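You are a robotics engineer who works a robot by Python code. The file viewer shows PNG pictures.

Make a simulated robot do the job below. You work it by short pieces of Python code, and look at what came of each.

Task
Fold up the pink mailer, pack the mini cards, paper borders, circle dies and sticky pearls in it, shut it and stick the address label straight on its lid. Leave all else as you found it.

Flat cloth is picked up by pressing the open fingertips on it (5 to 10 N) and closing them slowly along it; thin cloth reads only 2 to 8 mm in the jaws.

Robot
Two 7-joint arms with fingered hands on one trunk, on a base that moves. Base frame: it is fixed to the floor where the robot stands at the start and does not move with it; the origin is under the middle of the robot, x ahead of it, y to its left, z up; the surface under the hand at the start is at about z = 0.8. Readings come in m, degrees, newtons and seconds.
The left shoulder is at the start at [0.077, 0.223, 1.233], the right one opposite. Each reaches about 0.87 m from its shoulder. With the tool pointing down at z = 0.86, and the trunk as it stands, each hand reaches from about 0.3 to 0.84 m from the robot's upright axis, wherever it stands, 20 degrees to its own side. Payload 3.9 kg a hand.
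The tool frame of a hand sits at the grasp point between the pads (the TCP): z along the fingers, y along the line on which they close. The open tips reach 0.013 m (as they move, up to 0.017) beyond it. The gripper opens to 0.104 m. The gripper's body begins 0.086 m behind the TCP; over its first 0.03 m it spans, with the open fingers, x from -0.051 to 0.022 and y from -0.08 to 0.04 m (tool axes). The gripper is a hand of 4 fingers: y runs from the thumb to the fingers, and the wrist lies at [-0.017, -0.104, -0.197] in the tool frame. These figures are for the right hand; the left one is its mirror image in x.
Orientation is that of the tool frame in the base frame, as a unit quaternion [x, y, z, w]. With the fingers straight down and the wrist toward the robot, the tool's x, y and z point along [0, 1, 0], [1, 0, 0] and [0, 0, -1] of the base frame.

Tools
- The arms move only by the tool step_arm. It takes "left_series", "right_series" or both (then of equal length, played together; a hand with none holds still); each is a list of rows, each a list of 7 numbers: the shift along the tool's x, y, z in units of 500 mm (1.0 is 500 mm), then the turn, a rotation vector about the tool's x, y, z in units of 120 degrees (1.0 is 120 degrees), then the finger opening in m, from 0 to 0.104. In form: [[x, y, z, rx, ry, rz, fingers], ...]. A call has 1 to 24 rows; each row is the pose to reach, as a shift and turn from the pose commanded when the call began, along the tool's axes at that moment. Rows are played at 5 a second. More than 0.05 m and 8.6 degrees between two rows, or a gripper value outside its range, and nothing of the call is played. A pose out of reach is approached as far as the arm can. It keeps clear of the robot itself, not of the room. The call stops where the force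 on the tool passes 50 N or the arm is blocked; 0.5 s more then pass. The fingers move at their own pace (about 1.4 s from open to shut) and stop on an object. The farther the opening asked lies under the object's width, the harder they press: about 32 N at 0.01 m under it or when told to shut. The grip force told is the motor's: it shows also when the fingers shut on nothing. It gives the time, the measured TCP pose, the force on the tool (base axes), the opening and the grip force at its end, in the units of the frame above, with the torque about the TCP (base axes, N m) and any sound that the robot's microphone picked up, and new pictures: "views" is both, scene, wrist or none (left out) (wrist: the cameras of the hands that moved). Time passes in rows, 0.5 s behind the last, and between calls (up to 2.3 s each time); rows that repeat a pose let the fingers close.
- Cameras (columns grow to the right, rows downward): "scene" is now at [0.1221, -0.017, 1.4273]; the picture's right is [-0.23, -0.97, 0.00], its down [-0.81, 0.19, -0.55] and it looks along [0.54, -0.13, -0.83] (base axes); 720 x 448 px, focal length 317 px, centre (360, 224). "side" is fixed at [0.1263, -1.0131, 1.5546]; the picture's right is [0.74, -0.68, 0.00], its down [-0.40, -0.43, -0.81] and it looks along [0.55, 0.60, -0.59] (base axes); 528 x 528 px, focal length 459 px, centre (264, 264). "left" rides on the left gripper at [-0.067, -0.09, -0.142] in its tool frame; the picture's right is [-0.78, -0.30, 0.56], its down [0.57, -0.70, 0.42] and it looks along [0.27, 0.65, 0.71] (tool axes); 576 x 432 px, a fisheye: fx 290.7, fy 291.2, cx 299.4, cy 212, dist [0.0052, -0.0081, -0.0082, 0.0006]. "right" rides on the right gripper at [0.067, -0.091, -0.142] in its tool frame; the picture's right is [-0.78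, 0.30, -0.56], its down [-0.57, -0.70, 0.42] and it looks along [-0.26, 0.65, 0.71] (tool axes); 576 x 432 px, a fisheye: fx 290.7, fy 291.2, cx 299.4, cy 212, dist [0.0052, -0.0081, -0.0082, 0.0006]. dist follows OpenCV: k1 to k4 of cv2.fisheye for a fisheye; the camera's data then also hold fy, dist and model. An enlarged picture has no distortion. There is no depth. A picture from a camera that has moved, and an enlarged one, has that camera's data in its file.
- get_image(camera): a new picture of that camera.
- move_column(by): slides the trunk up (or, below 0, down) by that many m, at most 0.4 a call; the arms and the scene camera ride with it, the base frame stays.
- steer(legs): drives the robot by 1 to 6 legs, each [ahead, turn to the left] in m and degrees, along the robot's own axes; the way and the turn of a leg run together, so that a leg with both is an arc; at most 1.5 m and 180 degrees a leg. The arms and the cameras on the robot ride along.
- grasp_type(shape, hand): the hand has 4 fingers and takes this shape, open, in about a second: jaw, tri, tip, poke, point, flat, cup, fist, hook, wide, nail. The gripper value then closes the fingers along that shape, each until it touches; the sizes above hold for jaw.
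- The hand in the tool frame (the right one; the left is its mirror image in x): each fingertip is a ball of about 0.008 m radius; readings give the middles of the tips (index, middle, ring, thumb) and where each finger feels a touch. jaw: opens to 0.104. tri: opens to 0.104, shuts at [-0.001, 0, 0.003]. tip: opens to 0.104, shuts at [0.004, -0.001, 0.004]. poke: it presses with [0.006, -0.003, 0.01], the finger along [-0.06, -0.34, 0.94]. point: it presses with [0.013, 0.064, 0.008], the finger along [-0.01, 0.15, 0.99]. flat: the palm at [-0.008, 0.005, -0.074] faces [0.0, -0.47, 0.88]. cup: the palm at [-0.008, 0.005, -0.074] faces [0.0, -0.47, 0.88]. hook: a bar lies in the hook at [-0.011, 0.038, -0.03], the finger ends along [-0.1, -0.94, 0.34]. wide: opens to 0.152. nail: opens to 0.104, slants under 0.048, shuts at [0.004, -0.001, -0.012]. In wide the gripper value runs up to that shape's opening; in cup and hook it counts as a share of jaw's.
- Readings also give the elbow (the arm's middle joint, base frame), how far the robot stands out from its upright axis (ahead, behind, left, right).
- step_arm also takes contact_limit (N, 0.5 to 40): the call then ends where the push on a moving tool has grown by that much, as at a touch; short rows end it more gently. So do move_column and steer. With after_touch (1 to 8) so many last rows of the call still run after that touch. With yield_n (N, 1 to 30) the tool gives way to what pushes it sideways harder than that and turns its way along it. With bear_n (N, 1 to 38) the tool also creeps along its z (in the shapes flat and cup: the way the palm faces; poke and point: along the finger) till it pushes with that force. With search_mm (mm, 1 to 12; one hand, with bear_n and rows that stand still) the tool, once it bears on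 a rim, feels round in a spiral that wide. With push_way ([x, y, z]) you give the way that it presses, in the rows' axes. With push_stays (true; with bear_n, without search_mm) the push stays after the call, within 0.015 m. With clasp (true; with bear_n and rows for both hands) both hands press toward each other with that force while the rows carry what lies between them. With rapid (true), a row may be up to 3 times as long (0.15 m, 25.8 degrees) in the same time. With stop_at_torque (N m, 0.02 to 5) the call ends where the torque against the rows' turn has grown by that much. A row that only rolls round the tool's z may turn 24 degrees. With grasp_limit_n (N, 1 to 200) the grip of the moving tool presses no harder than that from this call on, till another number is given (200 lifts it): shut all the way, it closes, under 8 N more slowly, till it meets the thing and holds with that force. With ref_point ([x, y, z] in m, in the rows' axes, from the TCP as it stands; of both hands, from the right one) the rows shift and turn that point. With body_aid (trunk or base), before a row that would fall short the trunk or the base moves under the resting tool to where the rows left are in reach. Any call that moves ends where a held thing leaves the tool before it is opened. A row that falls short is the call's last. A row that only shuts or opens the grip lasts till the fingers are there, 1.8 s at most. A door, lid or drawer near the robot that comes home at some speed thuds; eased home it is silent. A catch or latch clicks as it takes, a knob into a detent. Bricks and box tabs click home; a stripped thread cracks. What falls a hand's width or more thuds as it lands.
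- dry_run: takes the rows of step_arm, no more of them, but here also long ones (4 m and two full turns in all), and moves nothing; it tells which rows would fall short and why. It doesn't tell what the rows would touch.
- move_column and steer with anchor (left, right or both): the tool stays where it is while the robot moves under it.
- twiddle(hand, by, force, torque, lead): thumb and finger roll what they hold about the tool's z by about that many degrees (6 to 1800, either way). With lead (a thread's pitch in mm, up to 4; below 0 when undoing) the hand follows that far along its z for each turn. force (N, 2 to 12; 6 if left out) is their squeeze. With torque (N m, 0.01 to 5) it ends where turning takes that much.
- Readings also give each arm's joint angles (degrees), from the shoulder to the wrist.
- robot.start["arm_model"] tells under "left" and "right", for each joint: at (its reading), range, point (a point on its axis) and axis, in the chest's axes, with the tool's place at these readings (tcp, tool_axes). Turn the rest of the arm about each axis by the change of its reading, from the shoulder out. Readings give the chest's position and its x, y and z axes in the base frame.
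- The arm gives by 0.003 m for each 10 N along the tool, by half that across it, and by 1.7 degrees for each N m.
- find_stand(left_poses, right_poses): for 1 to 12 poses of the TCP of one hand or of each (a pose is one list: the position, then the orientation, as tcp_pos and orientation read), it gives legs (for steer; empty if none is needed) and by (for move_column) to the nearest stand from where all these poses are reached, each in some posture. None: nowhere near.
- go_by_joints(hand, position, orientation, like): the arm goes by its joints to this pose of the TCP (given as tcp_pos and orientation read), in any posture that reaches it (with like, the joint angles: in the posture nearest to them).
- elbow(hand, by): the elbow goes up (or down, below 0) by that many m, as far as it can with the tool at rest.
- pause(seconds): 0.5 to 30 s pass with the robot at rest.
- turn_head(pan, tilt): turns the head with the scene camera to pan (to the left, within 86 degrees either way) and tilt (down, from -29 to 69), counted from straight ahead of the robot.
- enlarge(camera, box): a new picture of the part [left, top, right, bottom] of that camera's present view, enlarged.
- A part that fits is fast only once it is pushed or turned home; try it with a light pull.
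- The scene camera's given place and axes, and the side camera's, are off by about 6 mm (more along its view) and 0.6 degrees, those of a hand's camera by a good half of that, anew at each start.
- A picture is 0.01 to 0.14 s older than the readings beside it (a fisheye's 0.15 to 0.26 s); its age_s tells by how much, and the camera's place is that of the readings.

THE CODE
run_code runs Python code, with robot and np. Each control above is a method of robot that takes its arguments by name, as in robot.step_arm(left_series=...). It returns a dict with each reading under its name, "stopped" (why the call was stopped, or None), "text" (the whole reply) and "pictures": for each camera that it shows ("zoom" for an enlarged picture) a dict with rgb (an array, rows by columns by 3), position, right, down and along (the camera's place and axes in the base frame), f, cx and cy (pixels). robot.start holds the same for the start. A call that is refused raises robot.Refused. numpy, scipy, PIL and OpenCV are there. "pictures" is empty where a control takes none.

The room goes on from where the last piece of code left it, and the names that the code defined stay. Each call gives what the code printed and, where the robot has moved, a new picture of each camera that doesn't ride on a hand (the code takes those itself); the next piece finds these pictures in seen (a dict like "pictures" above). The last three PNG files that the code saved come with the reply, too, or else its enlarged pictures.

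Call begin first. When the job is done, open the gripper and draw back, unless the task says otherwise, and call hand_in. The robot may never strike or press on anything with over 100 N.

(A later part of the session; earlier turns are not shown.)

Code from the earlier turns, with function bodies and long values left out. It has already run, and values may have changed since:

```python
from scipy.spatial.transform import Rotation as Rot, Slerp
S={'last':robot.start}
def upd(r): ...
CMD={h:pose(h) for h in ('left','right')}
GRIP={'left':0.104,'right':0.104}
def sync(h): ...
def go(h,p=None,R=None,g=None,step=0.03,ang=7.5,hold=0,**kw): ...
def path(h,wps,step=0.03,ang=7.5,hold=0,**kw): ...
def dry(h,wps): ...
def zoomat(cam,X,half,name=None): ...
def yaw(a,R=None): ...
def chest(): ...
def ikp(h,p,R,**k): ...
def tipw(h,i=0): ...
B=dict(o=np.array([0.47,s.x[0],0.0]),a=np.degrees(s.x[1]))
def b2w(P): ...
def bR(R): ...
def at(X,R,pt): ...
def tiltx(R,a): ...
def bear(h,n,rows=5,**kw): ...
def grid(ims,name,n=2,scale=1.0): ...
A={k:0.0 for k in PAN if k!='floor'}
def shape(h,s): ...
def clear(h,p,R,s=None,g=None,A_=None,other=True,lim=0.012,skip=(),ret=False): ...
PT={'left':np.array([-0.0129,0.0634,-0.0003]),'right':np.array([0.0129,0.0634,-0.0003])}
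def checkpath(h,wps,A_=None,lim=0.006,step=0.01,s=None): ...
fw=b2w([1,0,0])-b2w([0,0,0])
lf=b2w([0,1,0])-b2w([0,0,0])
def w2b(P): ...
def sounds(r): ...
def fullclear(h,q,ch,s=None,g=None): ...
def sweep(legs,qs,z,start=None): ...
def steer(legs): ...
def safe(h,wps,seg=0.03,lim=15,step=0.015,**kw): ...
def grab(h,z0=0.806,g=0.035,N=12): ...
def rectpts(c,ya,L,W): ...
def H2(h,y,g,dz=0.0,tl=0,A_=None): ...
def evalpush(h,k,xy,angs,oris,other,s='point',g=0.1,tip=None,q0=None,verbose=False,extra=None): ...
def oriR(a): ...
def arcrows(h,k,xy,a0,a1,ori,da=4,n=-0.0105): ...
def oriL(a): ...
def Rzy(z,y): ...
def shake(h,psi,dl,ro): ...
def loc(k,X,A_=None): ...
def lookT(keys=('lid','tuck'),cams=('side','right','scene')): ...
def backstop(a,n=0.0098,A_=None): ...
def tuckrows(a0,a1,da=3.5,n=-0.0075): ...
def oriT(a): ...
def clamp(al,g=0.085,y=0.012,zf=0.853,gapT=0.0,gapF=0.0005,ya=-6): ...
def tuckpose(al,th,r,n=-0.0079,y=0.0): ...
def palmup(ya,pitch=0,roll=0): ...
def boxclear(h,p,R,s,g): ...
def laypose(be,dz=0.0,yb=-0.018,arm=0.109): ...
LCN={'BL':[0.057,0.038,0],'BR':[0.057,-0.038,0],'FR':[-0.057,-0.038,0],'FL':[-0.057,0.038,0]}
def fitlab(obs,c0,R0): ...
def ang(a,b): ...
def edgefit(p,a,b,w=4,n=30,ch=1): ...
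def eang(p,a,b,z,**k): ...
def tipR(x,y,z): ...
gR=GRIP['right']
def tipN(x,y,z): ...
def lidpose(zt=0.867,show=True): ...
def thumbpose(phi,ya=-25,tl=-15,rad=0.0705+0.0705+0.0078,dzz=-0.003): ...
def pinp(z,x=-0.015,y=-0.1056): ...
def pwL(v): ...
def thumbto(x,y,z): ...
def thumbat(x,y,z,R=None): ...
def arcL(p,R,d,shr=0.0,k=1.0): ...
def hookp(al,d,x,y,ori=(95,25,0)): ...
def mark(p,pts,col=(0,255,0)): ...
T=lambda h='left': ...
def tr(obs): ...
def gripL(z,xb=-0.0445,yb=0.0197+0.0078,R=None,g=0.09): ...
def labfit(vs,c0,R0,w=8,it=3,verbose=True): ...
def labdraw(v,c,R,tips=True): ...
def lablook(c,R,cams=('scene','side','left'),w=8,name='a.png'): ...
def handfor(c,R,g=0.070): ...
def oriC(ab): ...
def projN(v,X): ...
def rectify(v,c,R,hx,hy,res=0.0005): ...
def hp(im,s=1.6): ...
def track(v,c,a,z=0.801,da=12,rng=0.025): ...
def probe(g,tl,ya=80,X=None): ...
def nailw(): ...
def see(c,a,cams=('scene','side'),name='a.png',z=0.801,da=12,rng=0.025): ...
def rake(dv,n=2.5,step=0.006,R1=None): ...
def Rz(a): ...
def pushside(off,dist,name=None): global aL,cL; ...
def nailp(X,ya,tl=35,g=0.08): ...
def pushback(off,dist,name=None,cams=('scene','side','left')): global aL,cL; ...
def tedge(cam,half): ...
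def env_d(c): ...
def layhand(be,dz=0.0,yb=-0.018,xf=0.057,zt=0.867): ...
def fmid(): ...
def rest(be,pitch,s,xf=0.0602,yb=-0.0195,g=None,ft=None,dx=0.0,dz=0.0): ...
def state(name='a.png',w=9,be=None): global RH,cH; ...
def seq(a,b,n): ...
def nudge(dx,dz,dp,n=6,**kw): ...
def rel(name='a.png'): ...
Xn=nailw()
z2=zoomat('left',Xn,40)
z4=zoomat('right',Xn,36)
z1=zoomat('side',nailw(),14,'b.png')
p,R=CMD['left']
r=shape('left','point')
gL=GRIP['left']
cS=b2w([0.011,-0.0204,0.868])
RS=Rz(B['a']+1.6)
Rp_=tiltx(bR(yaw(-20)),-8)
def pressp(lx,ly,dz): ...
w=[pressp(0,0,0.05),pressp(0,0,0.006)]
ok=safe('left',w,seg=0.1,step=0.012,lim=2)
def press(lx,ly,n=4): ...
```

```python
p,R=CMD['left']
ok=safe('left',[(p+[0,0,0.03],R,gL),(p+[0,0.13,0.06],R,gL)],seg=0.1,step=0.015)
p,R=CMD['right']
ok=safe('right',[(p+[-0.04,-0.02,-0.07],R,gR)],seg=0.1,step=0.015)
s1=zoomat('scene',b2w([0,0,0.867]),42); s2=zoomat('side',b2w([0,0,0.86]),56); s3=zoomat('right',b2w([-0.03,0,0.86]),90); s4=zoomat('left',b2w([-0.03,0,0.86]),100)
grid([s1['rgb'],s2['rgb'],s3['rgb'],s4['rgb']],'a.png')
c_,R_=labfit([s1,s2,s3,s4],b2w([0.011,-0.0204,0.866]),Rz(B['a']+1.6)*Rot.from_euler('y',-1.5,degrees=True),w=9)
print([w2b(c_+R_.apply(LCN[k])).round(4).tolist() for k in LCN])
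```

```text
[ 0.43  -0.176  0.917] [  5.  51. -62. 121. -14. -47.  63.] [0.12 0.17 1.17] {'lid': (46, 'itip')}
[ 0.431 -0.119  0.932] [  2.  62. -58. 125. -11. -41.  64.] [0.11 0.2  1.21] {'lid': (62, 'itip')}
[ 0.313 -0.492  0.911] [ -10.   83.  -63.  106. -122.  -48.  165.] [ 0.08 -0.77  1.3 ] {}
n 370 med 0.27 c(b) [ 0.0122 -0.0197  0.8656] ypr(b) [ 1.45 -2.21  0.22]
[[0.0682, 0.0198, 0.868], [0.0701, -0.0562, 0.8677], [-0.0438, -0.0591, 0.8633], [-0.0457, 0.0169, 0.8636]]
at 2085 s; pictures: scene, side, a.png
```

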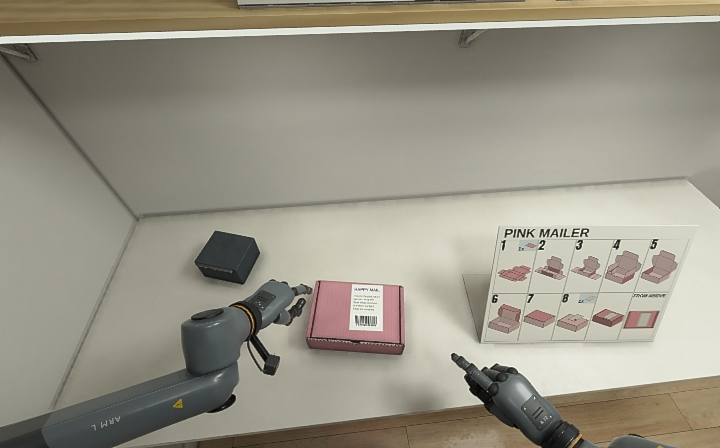

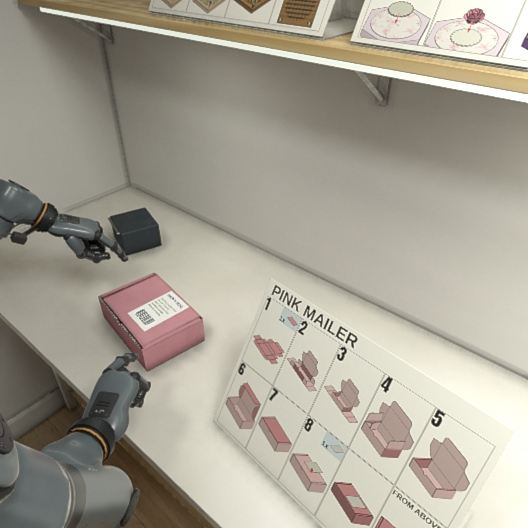

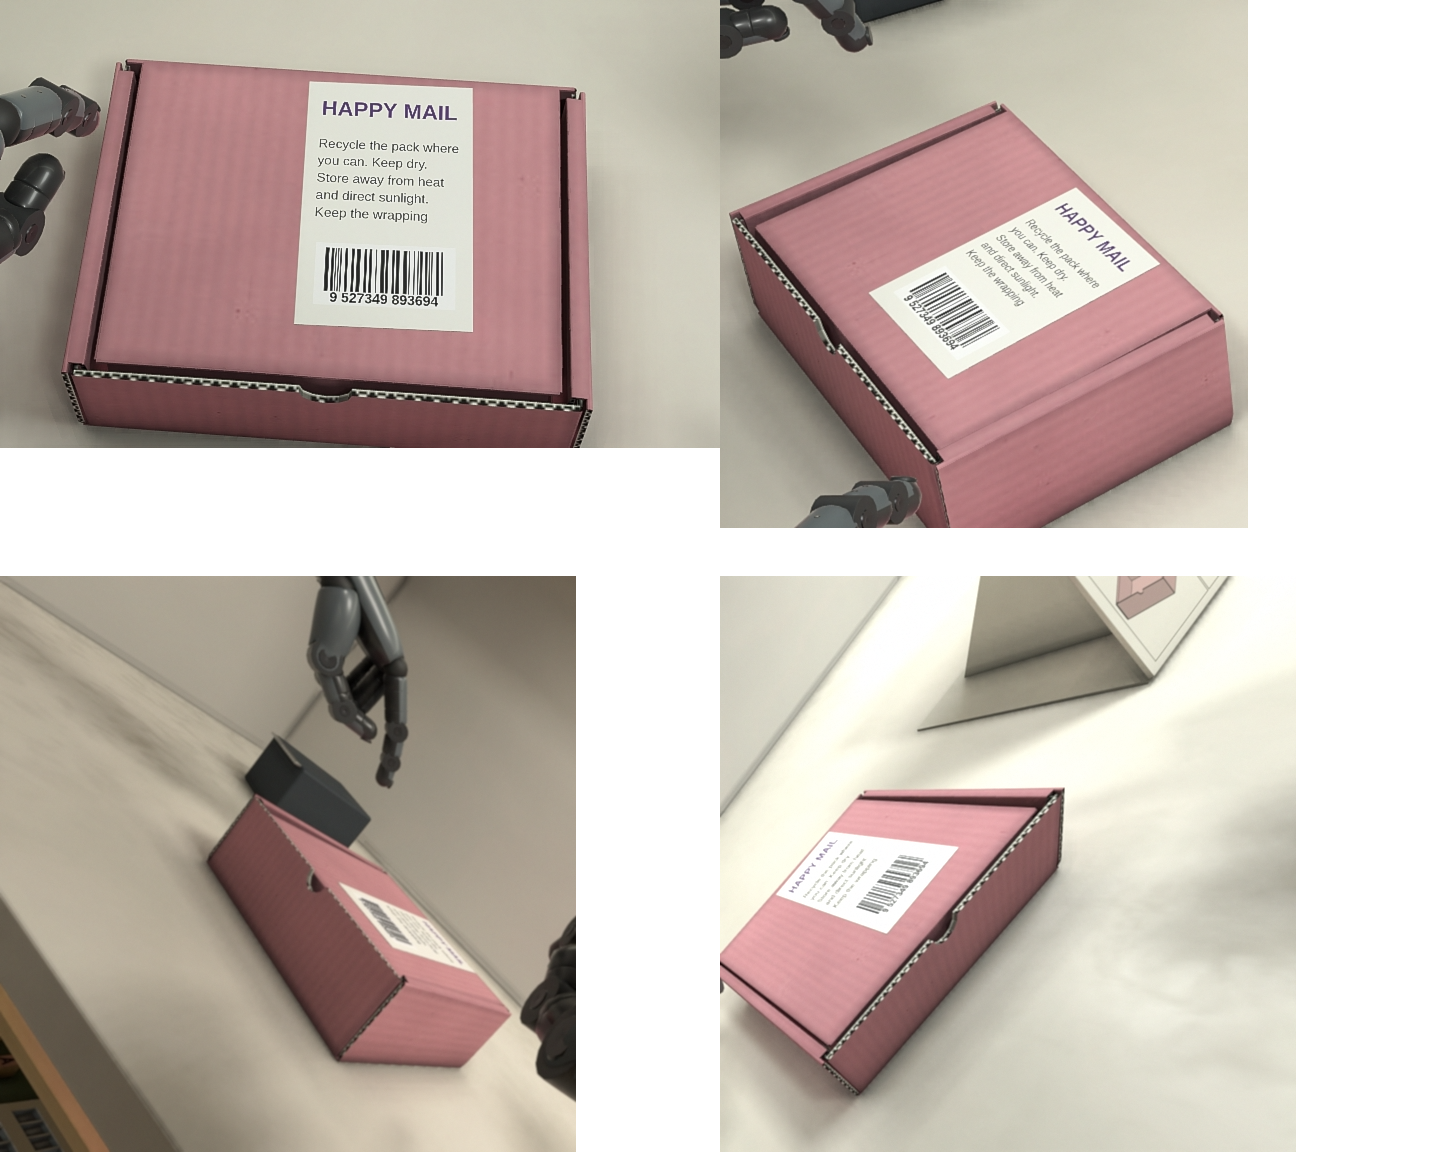

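```python
cS=b2w([0.0115,-0.0202,0.8650]); RS=Rz(B['a']+1.5)*Rot.from_euler('y',-2.2,degrees=True)
ok=safe('left',[pressp(0,0.03,0.06),pressp(0,0,0.012)],seg=0.1,step=0.015,lim=2)
def press(lx,ly,n=5):
    path('left',[pressp(lx,ly,0.007)],step=0.012,quiet=True)
    r=path('left',[pressp(lx,ly,-0.005)],step=0.0015,contact_limit=2,quiet=True); z0=tipw('left',0)[2]
    if not r['stopped']: print('no touch',lx,ly)
    pw=[float(x) for x in CMD['left'][1].inv().apply([0,0,-1])]
    r=bear('left',n,rows=9,push_way=pw,quiet=True); z1=tipw('left',0)[2]
    print((lx,ly),'z touch %.4f pressed %.4f'%(z0-0.008,z1-0.008),r['left_contact_force'],r.get('left_mean force'),r['stopped'],sounds(r))
    sync('left'); p,R=CMD['left']; go('left',p+[0,0,0.010],step=0.003,quiet=True)
    return z0-z1<0.004
if ok:
    for lx,ly in [(0.042,0),(0.042,0.026),(0.042,-0.026),(0,-0.026),(0,0),(0,0.026),(-0.042,0.026),(-0.042,0),(-0.042,-0.026)]:
        if not press(lx,ly): print('sinks - stop'); break
p,R=CMD['left']
ok=safe('left',[(p+[0,0,0.03],R,gL),(p+[0.02,0.16,0.07],R,gL)],seg=0.1,step=0.015)
s1=zoomat('scene',b2w([0,0,0.867]),42); s2=zoomat('side',b2w([0,0,0.86]),56); s3=zoomat('right',b2w([-0.03,0,0.86]),90); s4=zoomat('left',b2w([-0.03,0,0.86]),100)
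grid([s1['rgb'],s2['rgb'],s3['rgb'],s4['rgb']],'a.png')
c_,R_=labfit([s1,s2,s3,s4],c_,R_,w=9)
print([w2b(c_+R_.apply(LCN[k])).round(4).tolist() for k in LCN])
```

```text
[ 0.431 -0.218  0.923] [  9.  44. -66. 120. -14. -54.  62.] [0.14 0.15 1.15] {'lid': (52, 'itip')}
[ 0.43  -0.246  0.876] [  8.  36. -68. 108. -19. -50.  64.] [0.14 0.11 1.12] {'lid': (5, 'itip')}
(0.042, 0) z touch 0.8652 pressed 0.8645 [-0.2, 0.4, 5.5] [-0.25, 0.53, 3.89] None {}
(0.042, 0.026) z touch 0.8647 pressed 0.8643 [-0.8, -0.1, 3.6] [-0.92, 0.72, 3.52] None {}
(0.042, -0.026) z touch 0.8647 pressed 0.8647 [-0.1, -0.3, 5.1] [-0.61, 0.24, 3.91] None {}
(0, -0.026) z touch 0.8632 pressed 0.8623 [-0.7, 0.8, 3.5] [-1.1, 0.69, 3.87] None {}
(0, 0) z touch 0.8670 pressed 0.8643 [-0.3, 2.7, 5.8] [-0.33, 0.81, 3.91] None {}
(0, 0.026) z touch 0.8656 pressed 0.8636 [-1.2, -1.5, 4.7] [-0.62, 0.0, 3.53] None {}
(-0.042, 0.026) z touch 0.8648 pressed 0.8606 [0.4, 0.3, 4.0] [-0.48, 0.64, 3.59] None {}
sinks - stop
[ 0.398 -0.153  0.915] [ -4.  54. -58. 125. -16. -46.  60.] [0.08 0.18 1.17] {'lid': (43, 'itip')}
[ 0.41  -0.059  0.94 ] [-10.  72. -47. 129.  -8. -33.  63.] [0.07 0.23 1.26] {}
n 370 med 0.23 c(b) [ 0.0117 -0.0196  0.8665] ypr(b) [ 1.42 -2.11  0.15]
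[[0.0677, 0.0198, 0.8686], [0.0696, -0.0562, 0.8684], [-0.0443, -0.059, 0.8643], [-0.0462, 0.017, 0.8645]]
at 2134 s; pictures: scene, side, a.png
```

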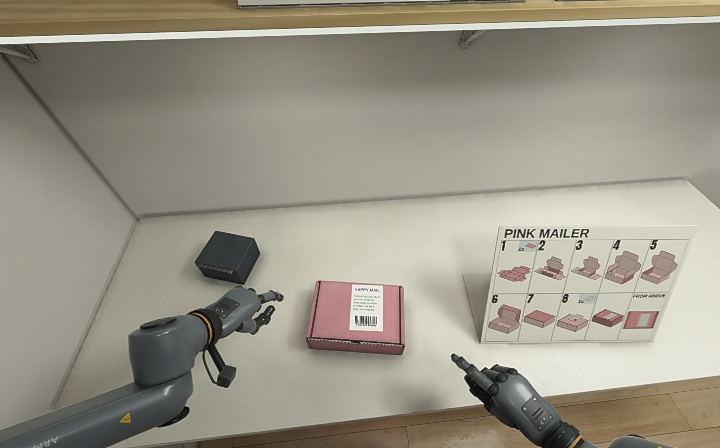

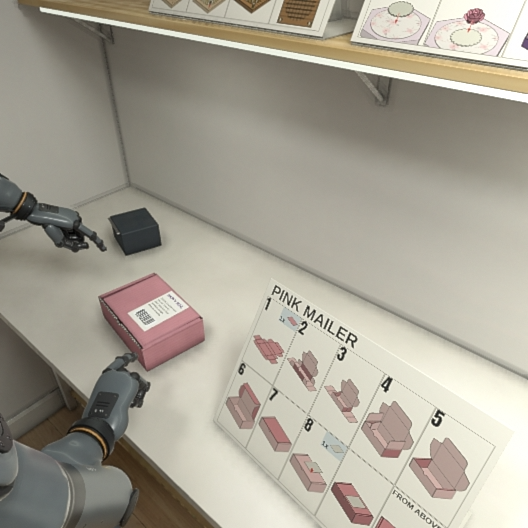

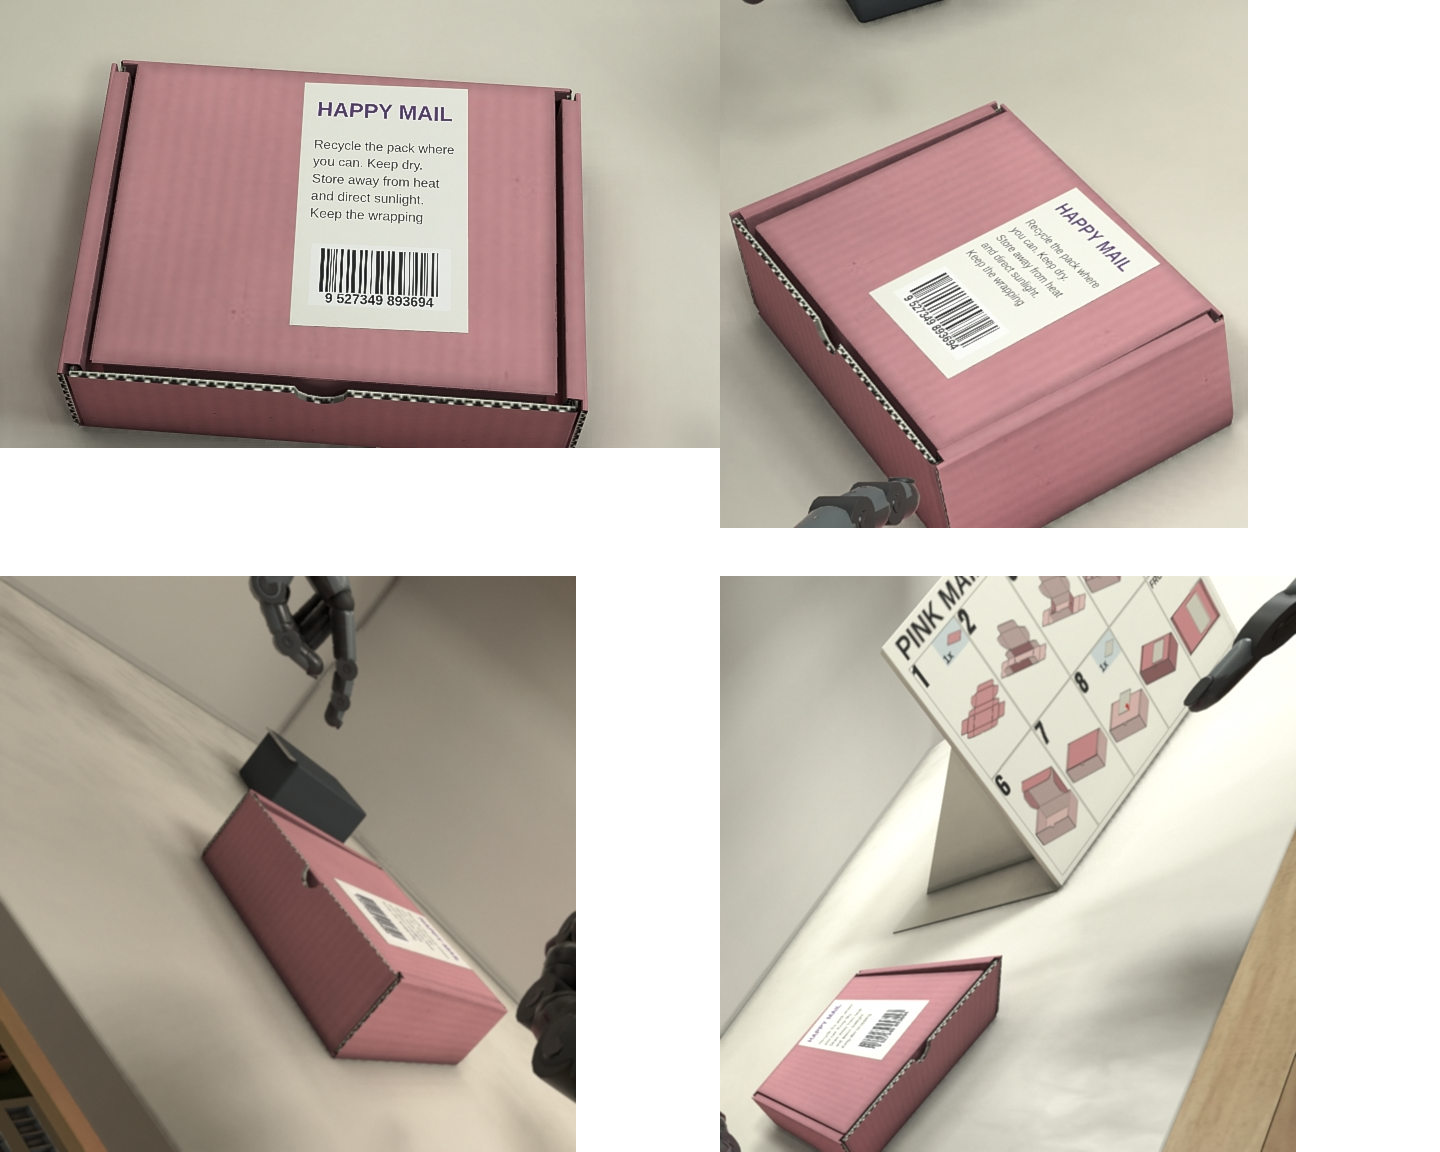

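```python
ok=safe('left',[pressp(-0.04,0.05,0.06),pressp(-0.042,0,0.012)],seg=0.1,step=0.015,lim=2)
if ok:
    for lx,ly in [(-0.042,0),(-0.042,-0.026)]: press(lx,ly)
p,R=CMD['left']
ok=safe('left',[(p+[0,0,0.03],R,gL),(p+[0.02,0.04,0.08],R,gL)],seg=0.1,step=0.015)
r=shape('left','nail'); sync('left'); r=go('left',g=0.08,hold=5,quiet=True)
X1=cS+RS.apply([-0.025,-0.038-0.009,0])
w=[nailp(X1+[0,0.03,0.08],-55),nailp(X1+[0,0,0.05],B['a']-90),nailp(X1+[0,0,0.008],B['a']-90)]
print(checkpath('left',w,lim=0.04,s='tip')); print(dry('left',w))
q=S['last']['left_joint angles']
for p,R,g in w:
    q=ikp('left',p,R,q0=q); print('      ',{k:v for k,v in fullclear('left',q,chest(),'tip',0.08).items() if v[0]<90})
```

```text
[ 0.398 -0.153  0.926] [ -4.  54. -58. 127. -16. -47.  59.] [0.08 0.18 1.18] {'lid': (53, 'itip')}
[ 0.391 -0.235  0.882] [ -0.  38. -66. 114. -25. -51.  61.] [0.1  0.12 1.12] {'lid': (10, 'itip')}
[ 0.388 -0.244  0.873] [ -0.  36. -67. 111. -26. -50.  62.] [0.1  0.11 1.12] {'lid': (0, 'itip')}
HALT None ('lid', (0, 'itip'))
[ 0.411 -0.204  0.955] [  2.  46. -61. 128. -14. -57.  55.] [0.11 0.15 1.15] {}
left nail 0.0917 [[-0.0119, 0.0584, 0.0027], [0.0117, -0.0042, -0.0475], [0.0292, -0.0084, -0.0553], [-0.0019, -0.0554, 0.003]]
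{'lid': (1.9, 'itip'), 'dR': (19.7, 'i2'), 'rR': (22.0, 'i2'), 'IR': (22.1, 'i2'), 'eFR': (32.9, 'i2'), 'SR': (28.1, 'i2')}
every row is in reach
left fingertips at the last pose, as now bent (base frame): [[0.455, -0.331, 0.88], [0.478, -0.32, 0.95], [0.497, -0.323, 0.958], [0.471, -0.254, 0.936]]
left q [ 66.  34. -84. 106.  68. -76.  32.] err 0.000 0.0 margin 38 elbow [0.368 0.048 1.287] wrist [ 0.475 -0.278  1.205]
       {'lid': (74, 'itip')}
left q [ 71.  24. -90.  95.  72. -70.  -6.] err 0.000 0.0 margin 45 elbow [ 0.381 -0.007  1.289] wrist [ 0.485 -0.324  1.175]
       {'lid': (44, 'itip'), 'box': (54, 'itip')}
left q [ 64.  20. -89.  89.  66. -69.  -9.] err 0.000 0.0 margin 43 elbow [ 0.368 -0.014  1.253] wrist [ 0.485 -0.324  1.133]
       {'lid': (2, 'itip'), 'table': (74, 'itip'), 'box': (22, 'i2')}
at 2143 s; pictures: scene, side
```

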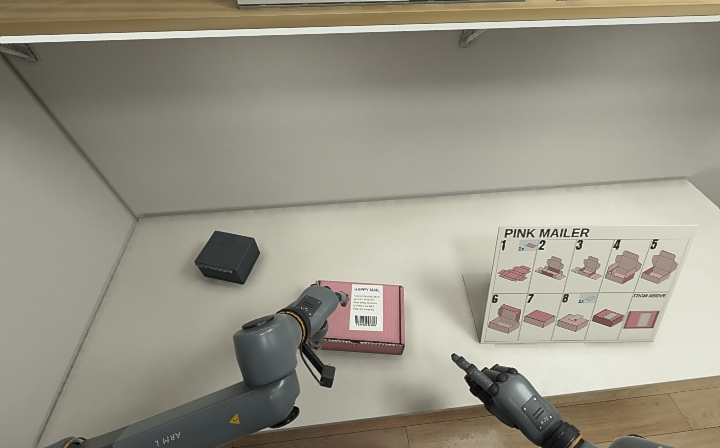

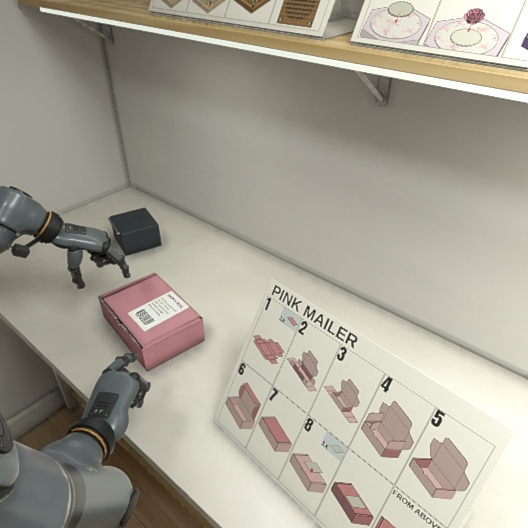

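```python
A['lid']=92; A['K']=90; A['dz']=-3
ok=safe('left',w,seg=0.1,step=0.015,lim=1)
if ok:
    p,R=CMD['left']
    r=go('left',p+[0,0,-0.013],step=0.0015,contact_limit=1.2,quiet=True); print(r['stopped'],r.get('left_touch'),RS.inv().apply(nailw()-cS).round(4))
    z1=zoomat('side',nailw(),24)
    rel(None)
    r=bear('left',1.5,rows=3,push_way=[float(x) for x in CMD['left'][1].inv().apply([0,0,-1])],quiet=True)
    l=RS.inv().apply(nailw()-cS)
    r=rake(lf*(-0.0345-l[1]),n=1.5,step=0.0015); print(RS.inv().apply(nailw()-cS).round(4))
    z2=zoomat('side',nailw(),24)
    rel(); grid([z1['rgb'],z2['rgb']],'b.png')
```

```text
[ 0.425 -0.234  0.966] [ 24.  39. -63. 124.  21. -77.  38.] [0.23 0.12 1.15] {}
[ 0.442 -0.262  0.98 ] [ 41.  27. -63. 108.  46. -93.  24.] [0.3  0.05 1.18] {}
[ 0.458 -0.282  0.965] [ 48.  22. -68.  98.  52. -90.   2.] [0.32 0.01 1.19] {}
[ 0.47  -0.296  0.925] [ 50.  17. -73.  89.  53. -83. -15.] [ 0.33 -0.01  1.19] {'lid': (31, 'i2')}
[ 0.469 -0.295  0.91 ] [ 49.  17. -74.  87.  52. -82. -16.] [ 0.33 -0.01  1.19] {'lid': (17, 'i2')}
stopped in row 6 (left hand): the force on the tool changed by as much as was asked; the commanded pose now lies on the row's line, as far along as the tool got [[-0.0071, 0.0511, 0.0121], None, None, None] [-0.0269 -0.0481  0.0006]
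[('side', 0.45, [0.0097, -0.0232], np.float64(4.2)), ('scene', 0.55, [0.01, -0.0201], np.float64(2.2))]
rake None [-0.8, -0.4, 3.6] [ 0.456  -0.3188  0.8652] [[-0.0065, 0.0518, 0.012], None, None, None]
[-0.0261 -0.0358  0.0012]
[('side', 0.45, [0.0097, -0.0232], np.float64(4.2)), ('scene', 0.53, [0.0105, -0.0201], np.float64(2.2))]
at 2156 s; pictures: scene, side, a.png, b.png
```

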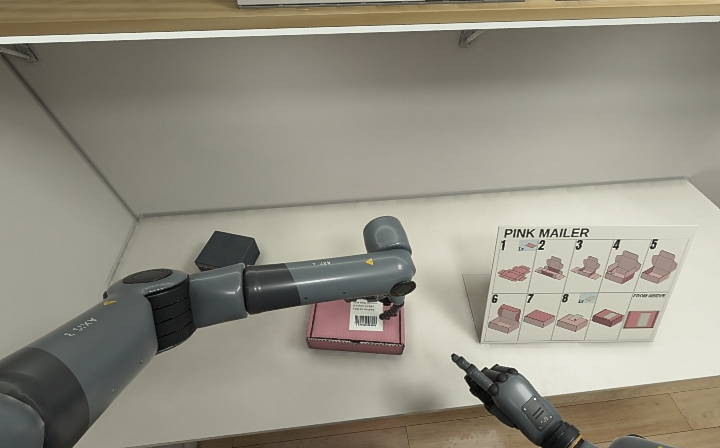

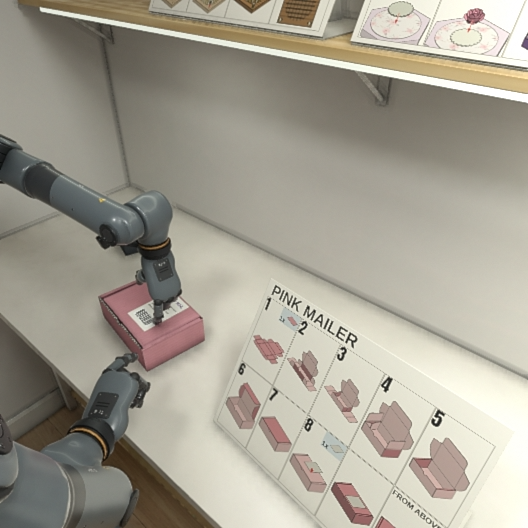

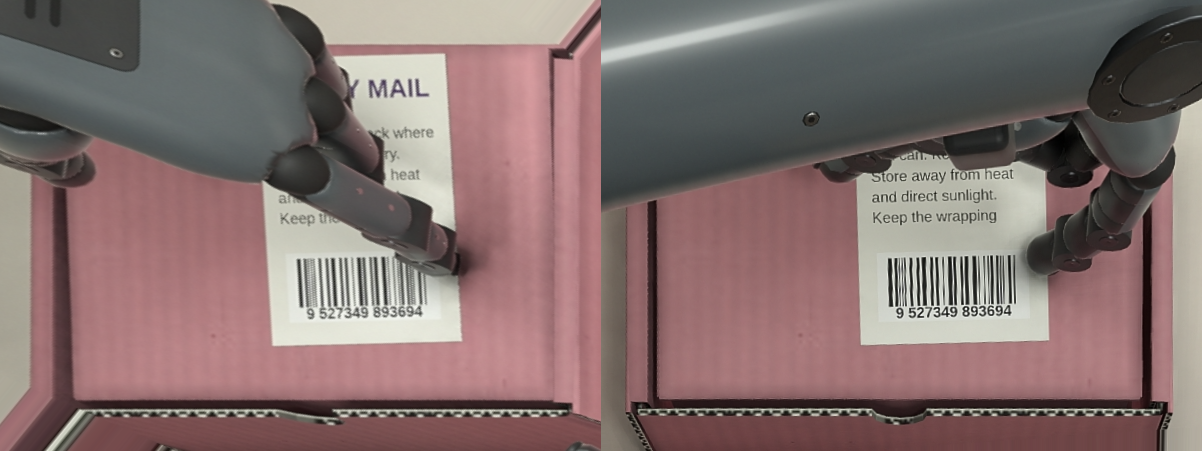

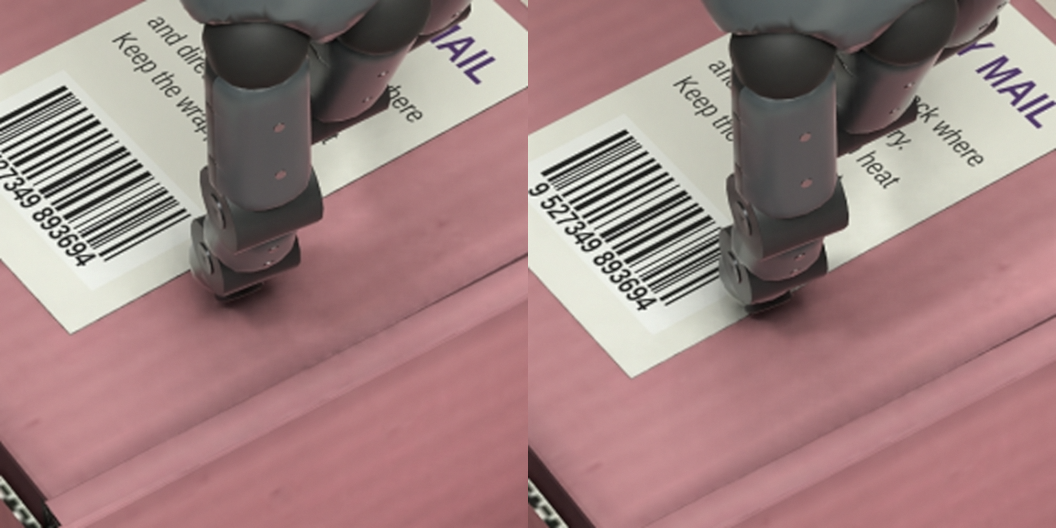

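```python
r=rake(lf*0.006,n=1.5,step=0.0015); print(RS.inv().apply(nailw()-cS).round(4))
z2=zoomat('side',nailw(),24)
rel(); grid([z2['rgb']],'b.png',n=1)
```

```text
rake None [-0.9, -0.3, 3.2] [ 0.4566 -0.3133  0.8665] [[-0.0072, 0.0515, 0.0125], None, None, None]
[-0.0256 -0.0303  0.0025]
[('side', 0.45, [0.0097, -0.0232], np.float64(4.2)), ('scene', 0.5, [0.01, -0.0201], np.float64(2.2))]
at 2157 s; pictures: scene, side, a.png, b.png
```

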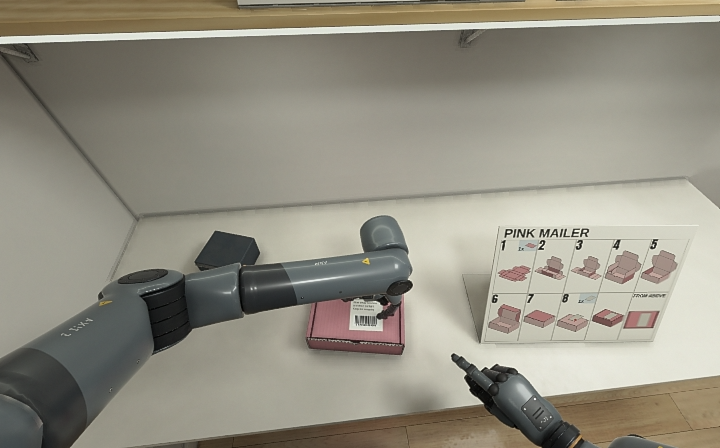

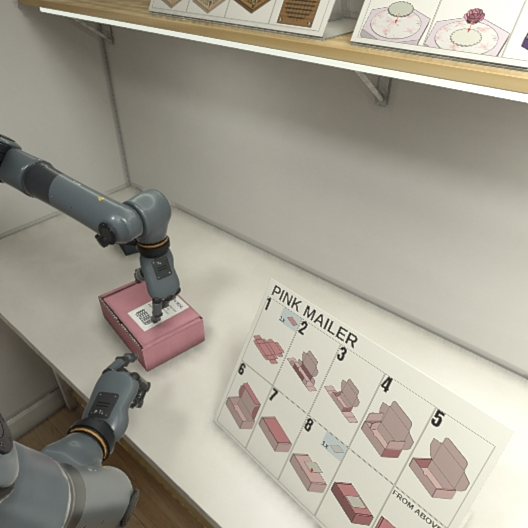

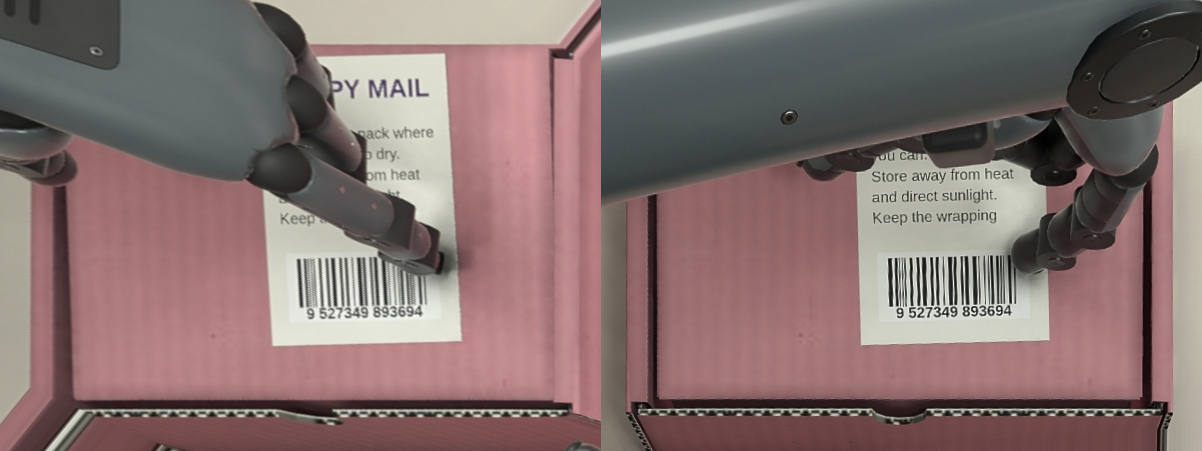

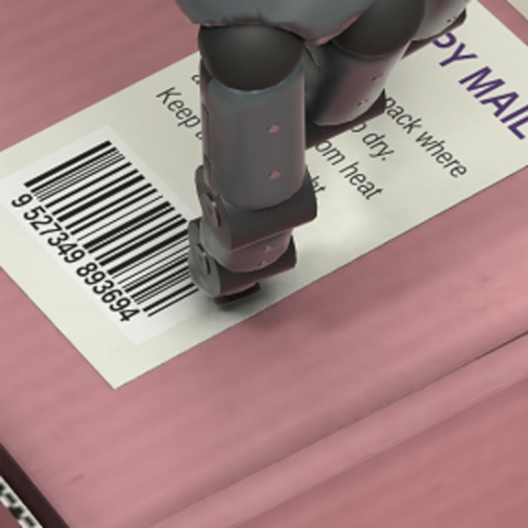

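```python
sync('left'); p,R=CMD['left']
r=path('left',[(p+[0,0,0.01],R,0.08)],step=0.005,quiet=True)
ok=safe('left',[(p+[0,0,0.06],R,0.08),(np.array([0.415,-0.22,0.96]),Rp_,0.08)],seg=0.15,step=0.015,lim=5)
r=shape('left','point'); sync('left'); gL=GRIP['left']
ok=safe('left',[pressp(-0.042,0,0.04),pressp(-0.042,0,0.012)],seg=0.1,step=0.015,lim=1)
if ok:
    for lx,ly in [(-0.042,0),(-0.042,-0.026)]: press(lx,ly)
p,R=CMD['left']
ok=safe('left',[(p+[0,0,0.03],R,gL),(np.array([0.41,-0.09,0.97]),R,gL)],seg=0.15,step=0.015)
r=shape('left','jaw'); sync('left'); r=go('left',g=0.104,hold=3,quiet=True,grasp_limit_n=200)
p,R=CMD['right']; print(clear('right',p,R,'jaw',0.104,lim=0.08))
r=shape('right','jaw'); sync('right'); r=go('right',g=0.104,hold=3,quiet=True)
sweep([(-0.2,0)],{h:S['last'][h+'_joint angles'] for h in('left','right')},chest()[0][2])
r=steer([(-0.2,0)])
r=upd(robot.pause(seconds=20)); print(sounds(r),r['left_opening'],r['right_opening'],r.get('left_touch'),r.get('right_touch'))
s1=zoomat('scene',b2w([0,0,0.85]),40); s2=zoomat('side',b2w([0,0,0.85]),60)
c_,R_=labfit([s1,s2],c_,R_,w=9)
top=rectify(s1,b2w([0,0,0.866]),Rz(B['a']),0.09,0.12,0.0004)
st=robot.start['pictures']['side']['rgb'] if 'side' in robot.start['pictures'] else None
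grid([s1['rgb'],s2['rgb'],top]+([st] if st is not None else []),'a.png')
```

```text
[ 0.456 -0.262  0.964] [ 40.  31. -66. 110.  43. -81.   2.] [0.3  0.07 1.18] {}
[ 0.431 -0.237  0.961] [ 18.  40. -62. 125.  13. -68.  30.] [0.19 0.13 1.15] {}
[ 0.415 -0.218  0.959] [ -1.  40. -58. 127. -14. -59.  50.] [0.1  0.13 1.12] {}
left point 0.0 [[-0.0126, 0.0649, -0.0006], [0.0107, -0.0075, -0.0498], [0.0301, -0.0112, -0.0546], [-0.0208, 0.032, -0.0259]]
[ 0.388 -0.246  0.875] [ -5.  33. -63. 112. -26. -49.  56.] [0.08 0.1  1.11] {'lid': (12, 'itip')}
(-0.042, 0) z touch 0.8636 pressed 0.8630 [0.2, 0.0, 3.9] [-0.38, 0.4, 4.15] None {}
(-0.042, -0.026) z touch 0.8630 pressed 0.8620 [-0.4, 2.0, 6.5] [-0.63, 0.5, 4.24] None {}
[ 0.403 -0.168  0.939] [ -8.  48. -54. 128. -13. -50.  50.] [0.07 0.16 1.15] {}
[ 0.411 -0.089  0.968] [-13.  64. -42. 135.  -2. -42.  50.] [0.05 0.21 1.22] {}
left jaw 0.0942 [[-0.0113, 0.0566, 0.0032], [0.0109, 0.0549, 0.0044], [0.0346, 0.0494, 0.0017], [-0.0028, -0.0519, 0.004]]
{'table': (68.1, 'ttip')}
right jaw 0.0954 [[0.0119, 0.0589, 0.003], [-0.0112, 0.0533, 0.0054], [-0.0339, 0.0504, 0.0022], [0.0023, -0.0511, 0.0046]]
left {'lid': (111, 'itip', 1), 'lwall': (72, 'upper1.0', 1), 'box': (102, 'itip', 1)}
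right {'table': (68, 'ttip', 1), 'box': (112, 'itip', 1)}
None [-0.1756, -0.2594, 0.3] [-0.1766, -0.2627, 1.3644] {}
{} 0.0961 0.1036 None None
n 192 med 0.10 c(b) [ 0.0114 -0.0202  0.8668] ypr(b) [ 1.49 -1.75  0.08]
at 2211 s; pictures: scene, side, a.png
```

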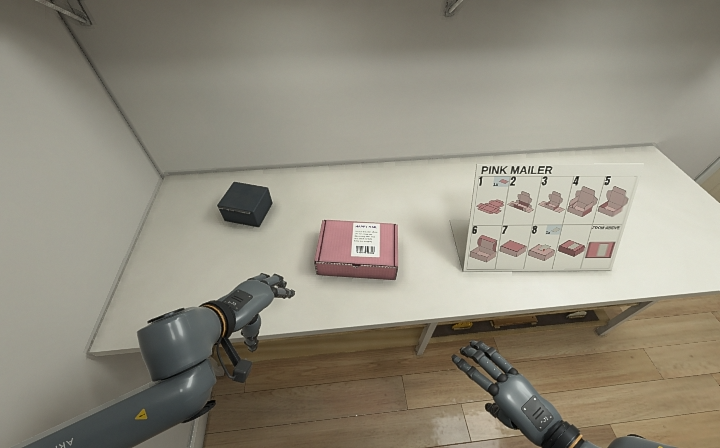

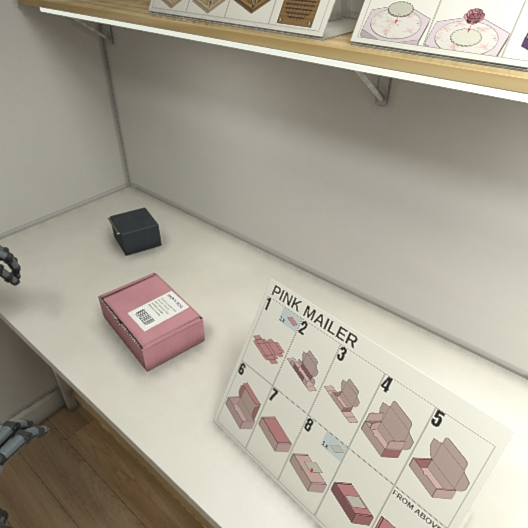

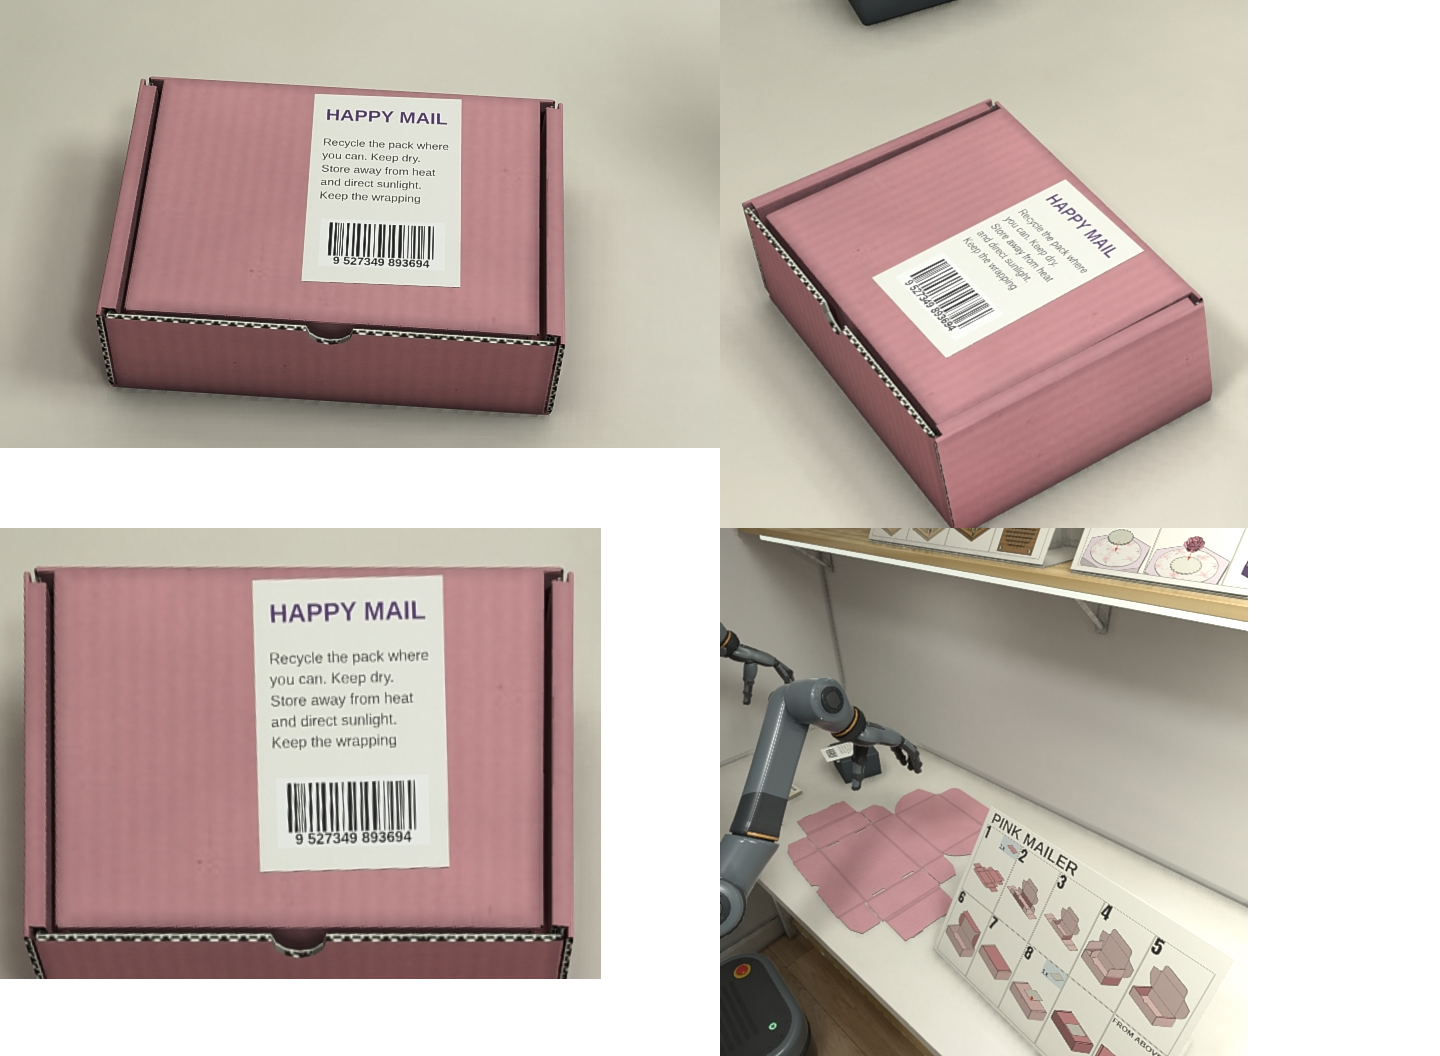

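Request:
hand_in()

```text
Handed in.
```

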